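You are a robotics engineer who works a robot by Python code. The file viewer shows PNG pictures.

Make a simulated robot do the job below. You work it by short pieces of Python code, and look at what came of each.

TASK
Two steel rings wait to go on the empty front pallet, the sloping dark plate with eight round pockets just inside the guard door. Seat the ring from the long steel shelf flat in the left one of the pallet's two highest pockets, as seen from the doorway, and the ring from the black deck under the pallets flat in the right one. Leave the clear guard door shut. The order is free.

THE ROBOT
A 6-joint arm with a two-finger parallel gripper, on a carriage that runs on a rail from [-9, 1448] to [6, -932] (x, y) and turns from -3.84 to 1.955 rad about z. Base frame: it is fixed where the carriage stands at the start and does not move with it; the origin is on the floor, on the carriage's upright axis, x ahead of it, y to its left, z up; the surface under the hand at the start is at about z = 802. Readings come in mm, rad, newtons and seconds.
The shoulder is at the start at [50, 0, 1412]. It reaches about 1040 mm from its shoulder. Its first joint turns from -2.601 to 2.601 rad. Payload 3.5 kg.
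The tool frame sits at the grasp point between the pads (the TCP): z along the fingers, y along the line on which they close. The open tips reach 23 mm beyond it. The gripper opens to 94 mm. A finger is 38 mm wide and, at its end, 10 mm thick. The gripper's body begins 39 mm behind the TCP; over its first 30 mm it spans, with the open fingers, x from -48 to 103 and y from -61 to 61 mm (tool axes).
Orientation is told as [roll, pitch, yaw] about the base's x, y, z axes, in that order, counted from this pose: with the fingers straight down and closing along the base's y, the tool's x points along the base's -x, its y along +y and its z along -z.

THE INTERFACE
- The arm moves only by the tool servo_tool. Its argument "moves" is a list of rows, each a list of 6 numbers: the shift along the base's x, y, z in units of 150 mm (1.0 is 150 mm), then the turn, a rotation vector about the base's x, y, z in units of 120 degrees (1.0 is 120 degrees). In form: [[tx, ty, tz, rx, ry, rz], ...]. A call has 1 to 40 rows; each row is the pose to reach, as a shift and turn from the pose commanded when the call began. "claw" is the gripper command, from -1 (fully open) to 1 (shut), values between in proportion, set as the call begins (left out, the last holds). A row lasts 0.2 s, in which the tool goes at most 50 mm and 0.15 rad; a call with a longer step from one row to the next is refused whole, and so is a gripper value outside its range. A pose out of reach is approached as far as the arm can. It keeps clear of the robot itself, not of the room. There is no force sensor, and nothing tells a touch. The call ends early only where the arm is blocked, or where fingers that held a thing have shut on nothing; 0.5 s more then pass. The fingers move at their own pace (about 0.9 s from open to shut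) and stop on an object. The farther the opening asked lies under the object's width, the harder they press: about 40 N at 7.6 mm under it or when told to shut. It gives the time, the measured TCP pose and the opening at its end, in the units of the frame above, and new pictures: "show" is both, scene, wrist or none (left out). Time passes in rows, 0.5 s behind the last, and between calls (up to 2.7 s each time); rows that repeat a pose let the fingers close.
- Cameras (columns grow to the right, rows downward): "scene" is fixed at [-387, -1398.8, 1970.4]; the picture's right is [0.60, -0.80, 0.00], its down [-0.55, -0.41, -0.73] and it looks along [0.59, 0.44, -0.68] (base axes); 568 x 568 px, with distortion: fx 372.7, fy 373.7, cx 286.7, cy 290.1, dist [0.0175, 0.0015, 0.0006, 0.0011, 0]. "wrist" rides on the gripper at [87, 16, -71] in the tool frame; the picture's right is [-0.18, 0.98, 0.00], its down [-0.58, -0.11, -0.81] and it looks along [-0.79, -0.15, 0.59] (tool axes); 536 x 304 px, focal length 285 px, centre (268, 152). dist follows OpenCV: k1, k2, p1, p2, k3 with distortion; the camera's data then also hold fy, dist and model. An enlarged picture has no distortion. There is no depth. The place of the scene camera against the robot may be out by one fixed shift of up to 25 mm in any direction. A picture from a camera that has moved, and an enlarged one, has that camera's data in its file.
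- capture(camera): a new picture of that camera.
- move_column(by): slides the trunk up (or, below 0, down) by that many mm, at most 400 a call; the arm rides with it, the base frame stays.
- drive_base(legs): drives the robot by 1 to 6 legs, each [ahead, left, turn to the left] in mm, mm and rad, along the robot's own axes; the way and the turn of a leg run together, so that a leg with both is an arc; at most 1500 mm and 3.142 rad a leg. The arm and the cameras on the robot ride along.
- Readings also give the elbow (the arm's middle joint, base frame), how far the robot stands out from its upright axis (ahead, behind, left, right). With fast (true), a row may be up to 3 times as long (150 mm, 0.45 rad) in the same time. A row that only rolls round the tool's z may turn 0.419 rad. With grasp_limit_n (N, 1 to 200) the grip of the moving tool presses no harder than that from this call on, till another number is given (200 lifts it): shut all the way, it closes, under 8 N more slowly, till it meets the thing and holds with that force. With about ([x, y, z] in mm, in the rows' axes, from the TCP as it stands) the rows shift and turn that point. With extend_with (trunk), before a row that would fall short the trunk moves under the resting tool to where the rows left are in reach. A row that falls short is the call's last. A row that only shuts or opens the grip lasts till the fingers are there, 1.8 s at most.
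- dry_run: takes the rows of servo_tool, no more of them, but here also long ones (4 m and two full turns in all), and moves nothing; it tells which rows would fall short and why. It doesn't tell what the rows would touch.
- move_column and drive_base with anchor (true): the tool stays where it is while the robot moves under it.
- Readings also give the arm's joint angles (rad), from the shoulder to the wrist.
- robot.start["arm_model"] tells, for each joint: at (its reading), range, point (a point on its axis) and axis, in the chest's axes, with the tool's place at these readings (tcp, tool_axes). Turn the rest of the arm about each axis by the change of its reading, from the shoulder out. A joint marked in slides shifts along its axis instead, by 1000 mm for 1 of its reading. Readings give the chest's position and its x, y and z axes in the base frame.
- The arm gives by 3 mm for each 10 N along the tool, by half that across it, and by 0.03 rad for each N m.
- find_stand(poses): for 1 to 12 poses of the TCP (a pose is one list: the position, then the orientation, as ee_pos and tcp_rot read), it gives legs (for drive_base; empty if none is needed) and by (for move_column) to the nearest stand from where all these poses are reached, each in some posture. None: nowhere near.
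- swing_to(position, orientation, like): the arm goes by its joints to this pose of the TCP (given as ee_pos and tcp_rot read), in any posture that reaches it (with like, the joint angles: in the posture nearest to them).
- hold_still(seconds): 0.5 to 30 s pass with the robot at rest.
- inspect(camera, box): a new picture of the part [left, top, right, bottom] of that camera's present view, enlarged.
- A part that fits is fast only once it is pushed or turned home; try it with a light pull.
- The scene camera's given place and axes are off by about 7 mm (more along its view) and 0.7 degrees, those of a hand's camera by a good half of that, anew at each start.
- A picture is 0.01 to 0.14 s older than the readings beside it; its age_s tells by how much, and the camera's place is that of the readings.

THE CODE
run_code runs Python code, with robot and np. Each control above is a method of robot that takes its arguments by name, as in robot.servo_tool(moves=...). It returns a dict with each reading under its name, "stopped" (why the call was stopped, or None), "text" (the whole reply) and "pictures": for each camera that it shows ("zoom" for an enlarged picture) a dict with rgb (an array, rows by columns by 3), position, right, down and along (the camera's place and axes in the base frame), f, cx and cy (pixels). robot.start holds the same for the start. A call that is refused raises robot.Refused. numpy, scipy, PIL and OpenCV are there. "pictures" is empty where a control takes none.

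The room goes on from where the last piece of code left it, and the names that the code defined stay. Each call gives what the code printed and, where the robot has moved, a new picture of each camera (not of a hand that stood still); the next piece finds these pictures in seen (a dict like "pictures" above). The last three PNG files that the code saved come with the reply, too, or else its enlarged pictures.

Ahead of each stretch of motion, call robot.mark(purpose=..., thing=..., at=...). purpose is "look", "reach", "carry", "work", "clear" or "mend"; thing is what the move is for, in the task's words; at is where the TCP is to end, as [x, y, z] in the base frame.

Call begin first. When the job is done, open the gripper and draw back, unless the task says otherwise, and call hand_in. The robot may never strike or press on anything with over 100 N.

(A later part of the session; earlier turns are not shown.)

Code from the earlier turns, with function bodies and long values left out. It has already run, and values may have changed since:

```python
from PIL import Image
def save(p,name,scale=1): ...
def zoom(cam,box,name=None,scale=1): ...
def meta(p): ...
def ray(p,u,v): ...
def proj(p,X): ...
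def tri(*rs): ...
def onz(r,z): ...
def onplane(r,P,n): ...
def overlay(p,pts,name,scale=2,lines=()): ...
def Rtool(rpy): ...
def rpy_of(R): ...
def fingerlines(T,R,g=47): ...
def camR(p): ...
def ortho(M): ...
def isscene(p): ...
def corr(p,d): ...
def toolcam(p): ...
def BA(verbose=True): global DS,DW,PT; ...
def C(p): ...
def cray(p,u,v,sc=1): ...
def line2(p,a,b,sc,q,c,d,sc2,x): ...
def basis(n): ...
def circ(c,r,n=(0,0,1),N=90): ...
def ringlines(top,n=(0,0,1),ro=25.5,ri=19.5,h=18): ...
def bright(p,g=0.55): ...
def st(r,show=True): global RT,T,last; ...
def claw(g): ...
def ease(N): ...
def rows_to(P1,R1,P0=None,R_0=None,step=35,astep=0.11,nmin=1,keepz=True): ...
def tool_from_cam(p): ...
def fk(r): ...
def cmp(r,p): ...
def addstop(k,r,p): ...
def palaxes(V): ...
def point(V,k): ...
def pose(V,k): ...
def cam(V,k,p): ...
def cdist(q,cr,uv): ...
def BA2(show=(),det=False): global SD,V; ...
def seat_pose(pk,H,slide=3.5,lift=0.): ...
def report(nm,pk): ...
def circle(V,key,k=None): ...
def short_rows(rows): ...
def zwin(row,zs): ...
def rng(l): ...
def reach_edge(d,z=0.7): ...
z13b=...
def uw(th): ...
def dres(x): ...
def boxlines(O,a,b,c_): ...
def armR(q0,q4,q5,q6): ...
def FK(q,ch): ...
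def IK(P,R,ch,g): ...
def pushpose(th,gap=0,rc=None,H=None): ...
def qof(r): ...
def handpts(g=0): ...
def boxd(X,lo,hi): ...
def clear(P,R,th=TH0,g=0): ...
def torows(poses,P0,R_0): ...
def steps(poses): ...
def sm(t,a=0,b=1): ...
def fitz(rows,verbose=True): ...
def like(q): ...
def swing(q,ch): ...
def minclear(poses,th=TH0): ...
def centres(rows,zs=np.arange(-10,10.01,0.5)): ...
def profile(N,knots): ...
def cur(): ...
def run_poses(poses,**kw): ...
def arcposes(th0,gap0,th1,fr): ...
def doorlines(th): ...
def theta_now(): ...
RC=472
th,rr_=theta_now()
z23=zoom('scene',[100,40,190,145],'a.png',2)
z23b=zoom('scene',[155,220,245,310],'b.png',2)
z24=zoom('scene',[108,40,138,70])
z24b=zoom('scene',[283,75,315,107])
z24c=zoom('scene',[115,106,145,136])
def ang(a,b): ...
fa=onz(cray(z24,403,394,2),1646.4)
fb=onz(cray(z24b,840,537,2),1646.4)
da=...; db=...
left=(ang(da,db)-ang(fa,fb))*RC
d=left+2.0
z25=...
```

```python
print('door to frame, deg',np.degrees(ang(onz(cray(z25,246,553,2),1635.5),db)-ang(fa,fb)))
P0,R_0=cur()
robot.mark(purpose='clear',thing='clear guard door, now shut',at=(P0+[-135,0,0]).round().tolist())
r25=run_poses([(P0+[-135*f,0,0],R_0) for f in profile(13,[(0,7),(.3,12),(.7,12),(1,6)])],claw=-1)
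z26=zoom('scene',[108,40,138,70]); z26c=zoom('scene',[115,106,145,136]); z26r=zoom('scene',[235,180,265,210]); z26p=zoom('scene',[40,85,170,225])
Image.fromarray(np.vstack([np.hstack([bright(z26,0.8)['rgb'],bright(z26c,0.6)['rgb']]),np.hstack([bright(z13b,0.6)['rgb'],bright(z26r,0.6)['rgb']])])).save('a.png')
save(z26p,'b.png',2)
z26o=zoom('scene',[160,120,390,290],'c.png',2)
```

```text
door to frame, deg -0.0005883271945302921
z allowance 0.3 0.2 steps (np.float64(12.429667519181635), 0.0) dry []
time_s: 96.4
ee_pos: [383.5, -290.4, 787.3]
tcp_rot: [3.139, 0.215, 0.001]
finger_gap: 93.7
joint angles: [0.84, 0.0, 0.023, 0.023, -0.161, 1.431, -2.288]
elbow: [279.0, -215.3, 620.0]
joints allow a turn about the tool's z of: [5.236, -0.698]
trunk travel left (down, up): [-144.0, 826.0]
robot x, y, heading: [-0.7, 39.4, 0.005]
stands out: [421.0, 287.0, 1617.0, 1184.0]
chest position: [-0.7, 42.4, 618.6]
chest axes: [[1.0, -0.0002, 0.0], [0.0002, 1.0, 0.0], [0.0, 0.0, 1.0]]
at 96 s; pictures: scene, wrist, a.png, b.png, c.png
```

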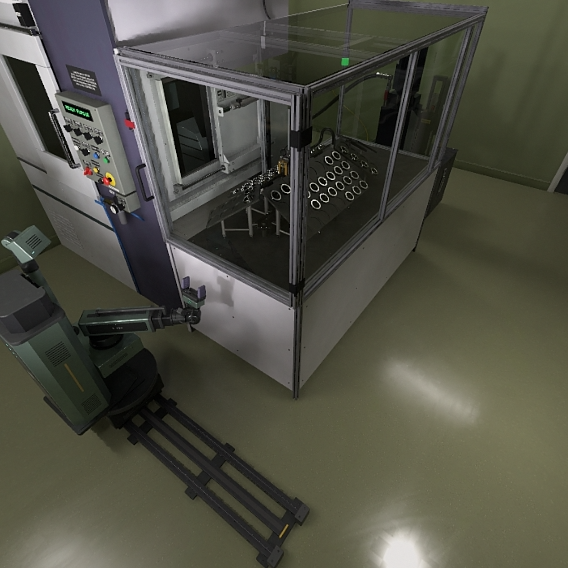

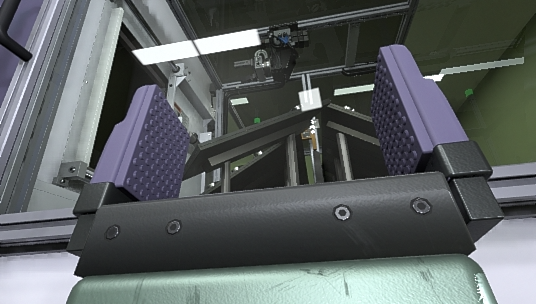

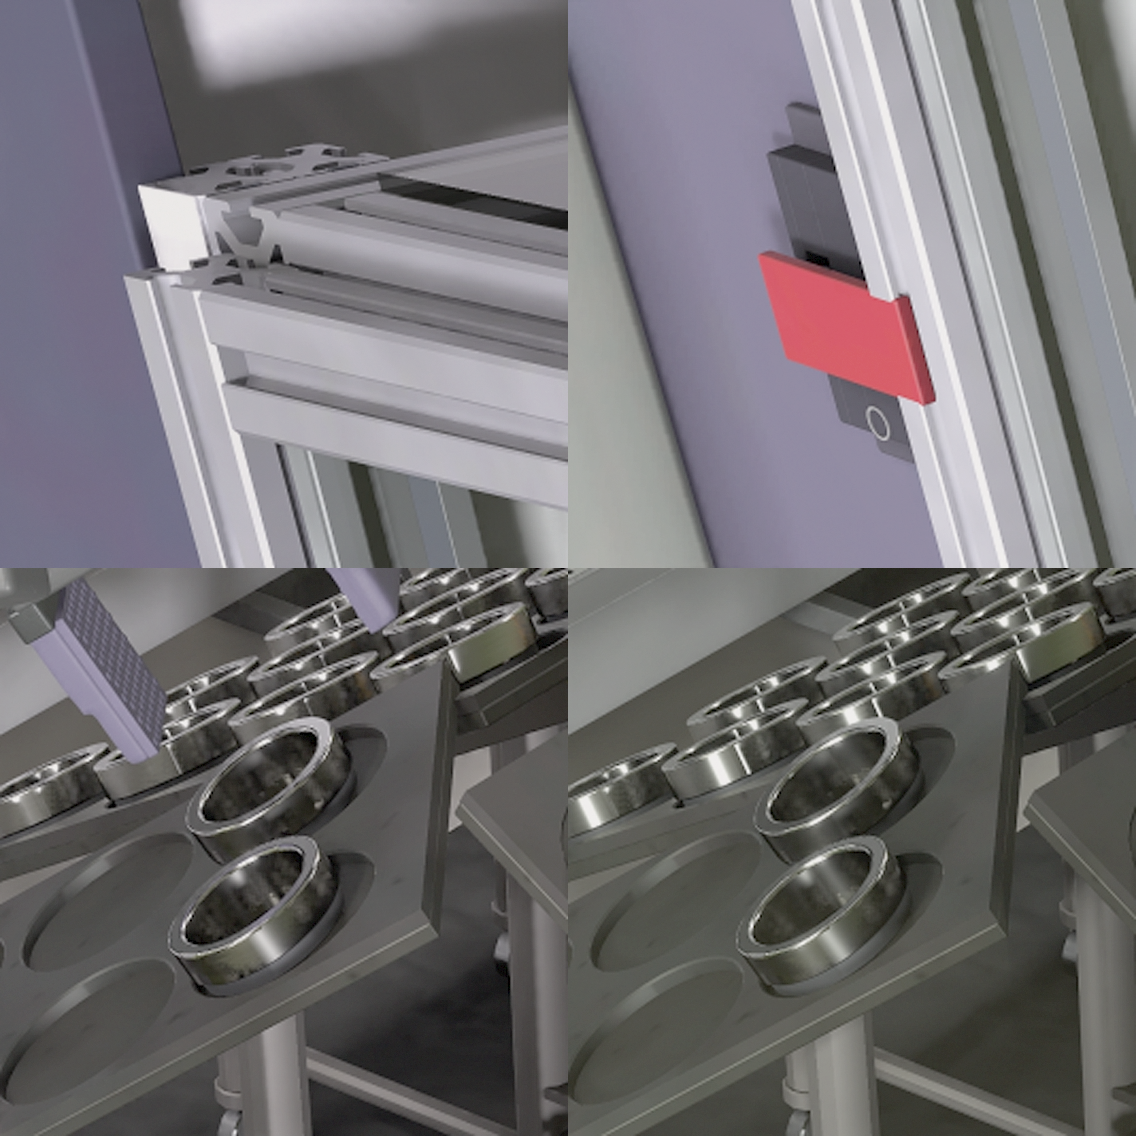

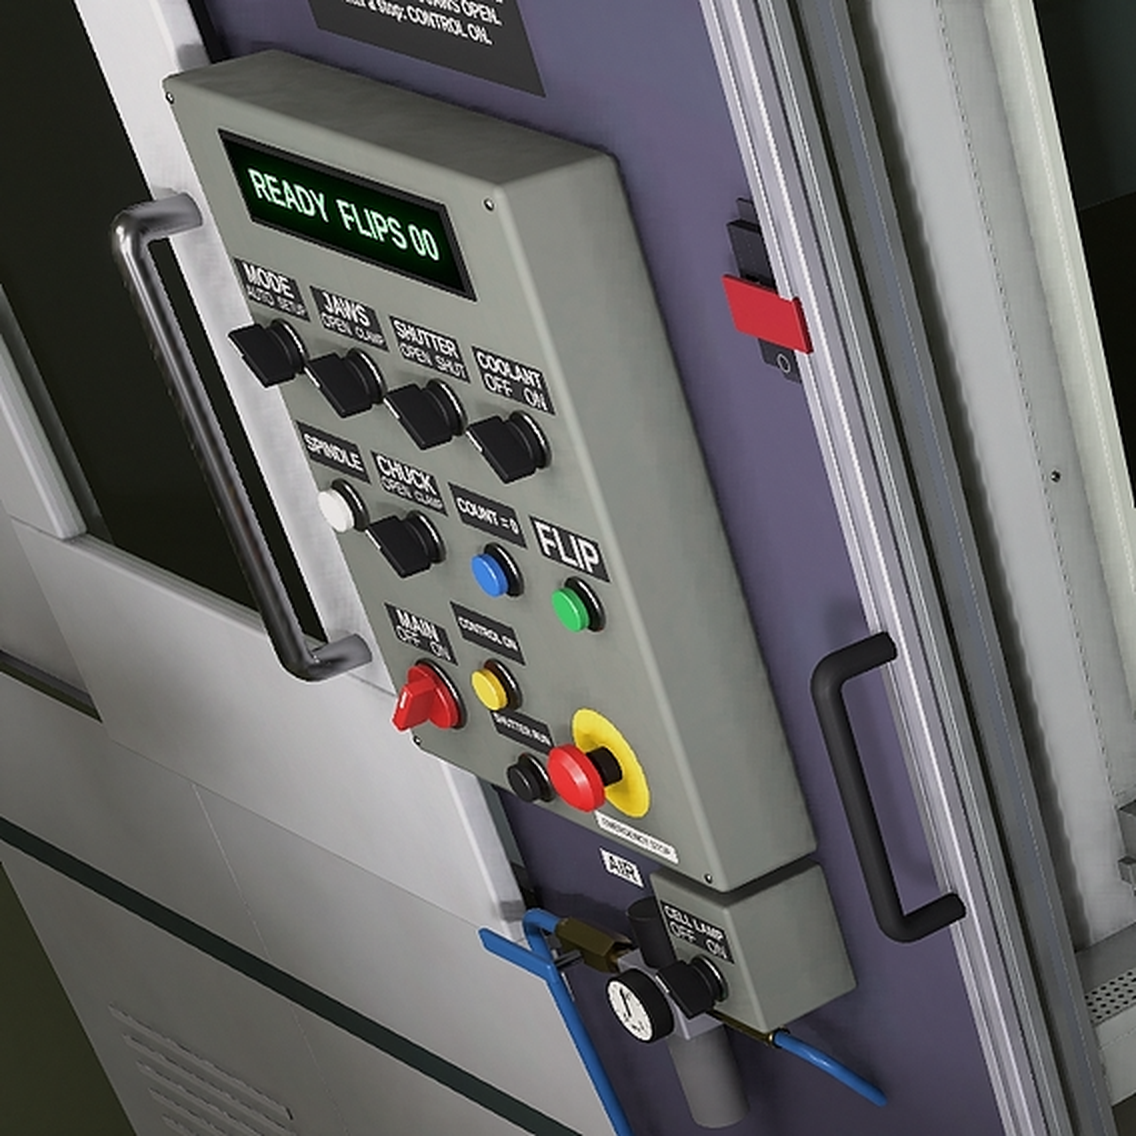

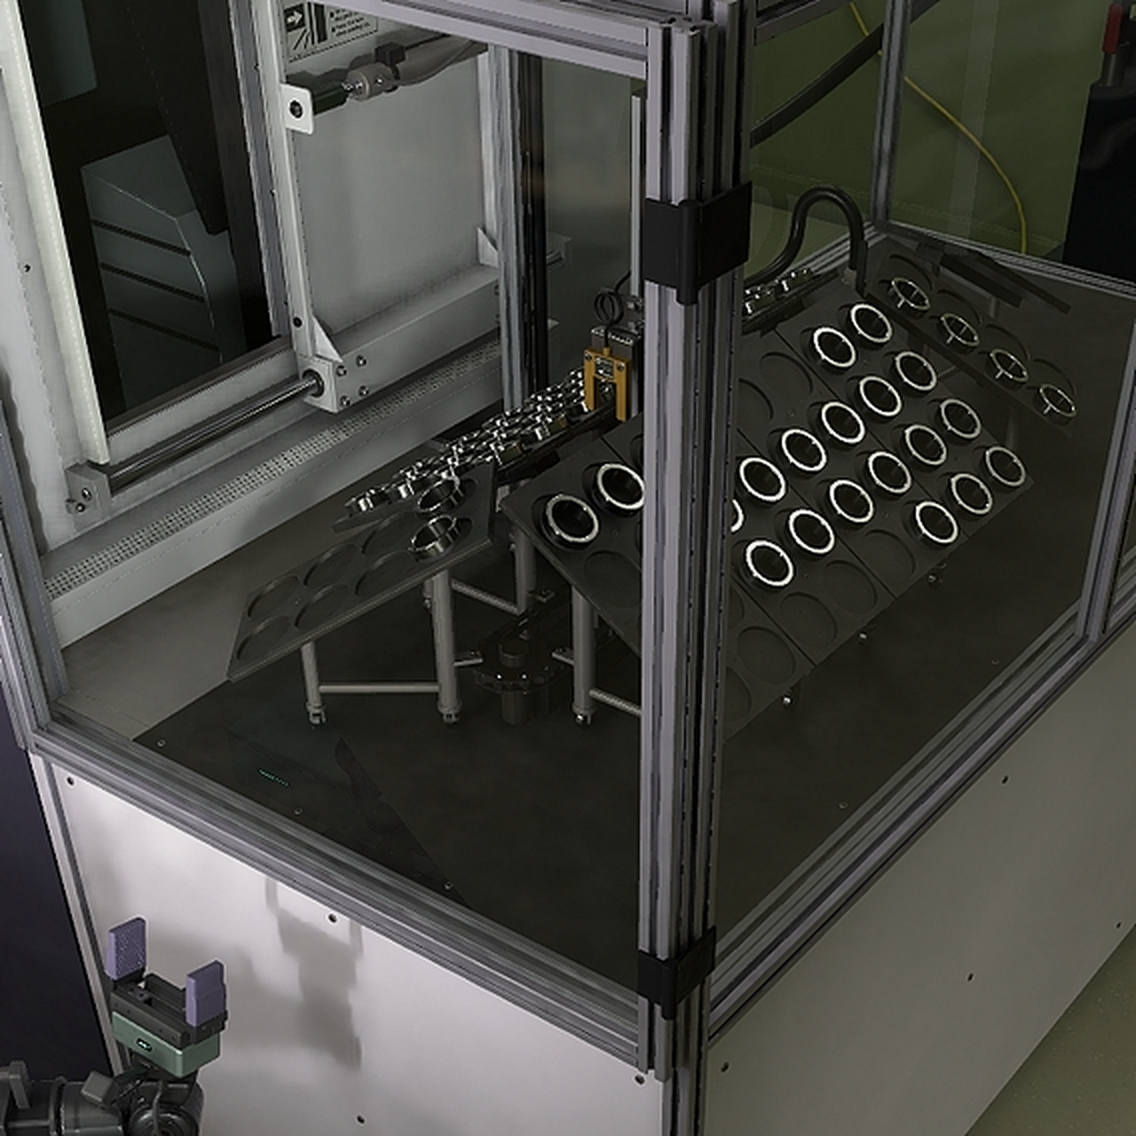

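Request:
hand_in()

```text
Handed in.
```

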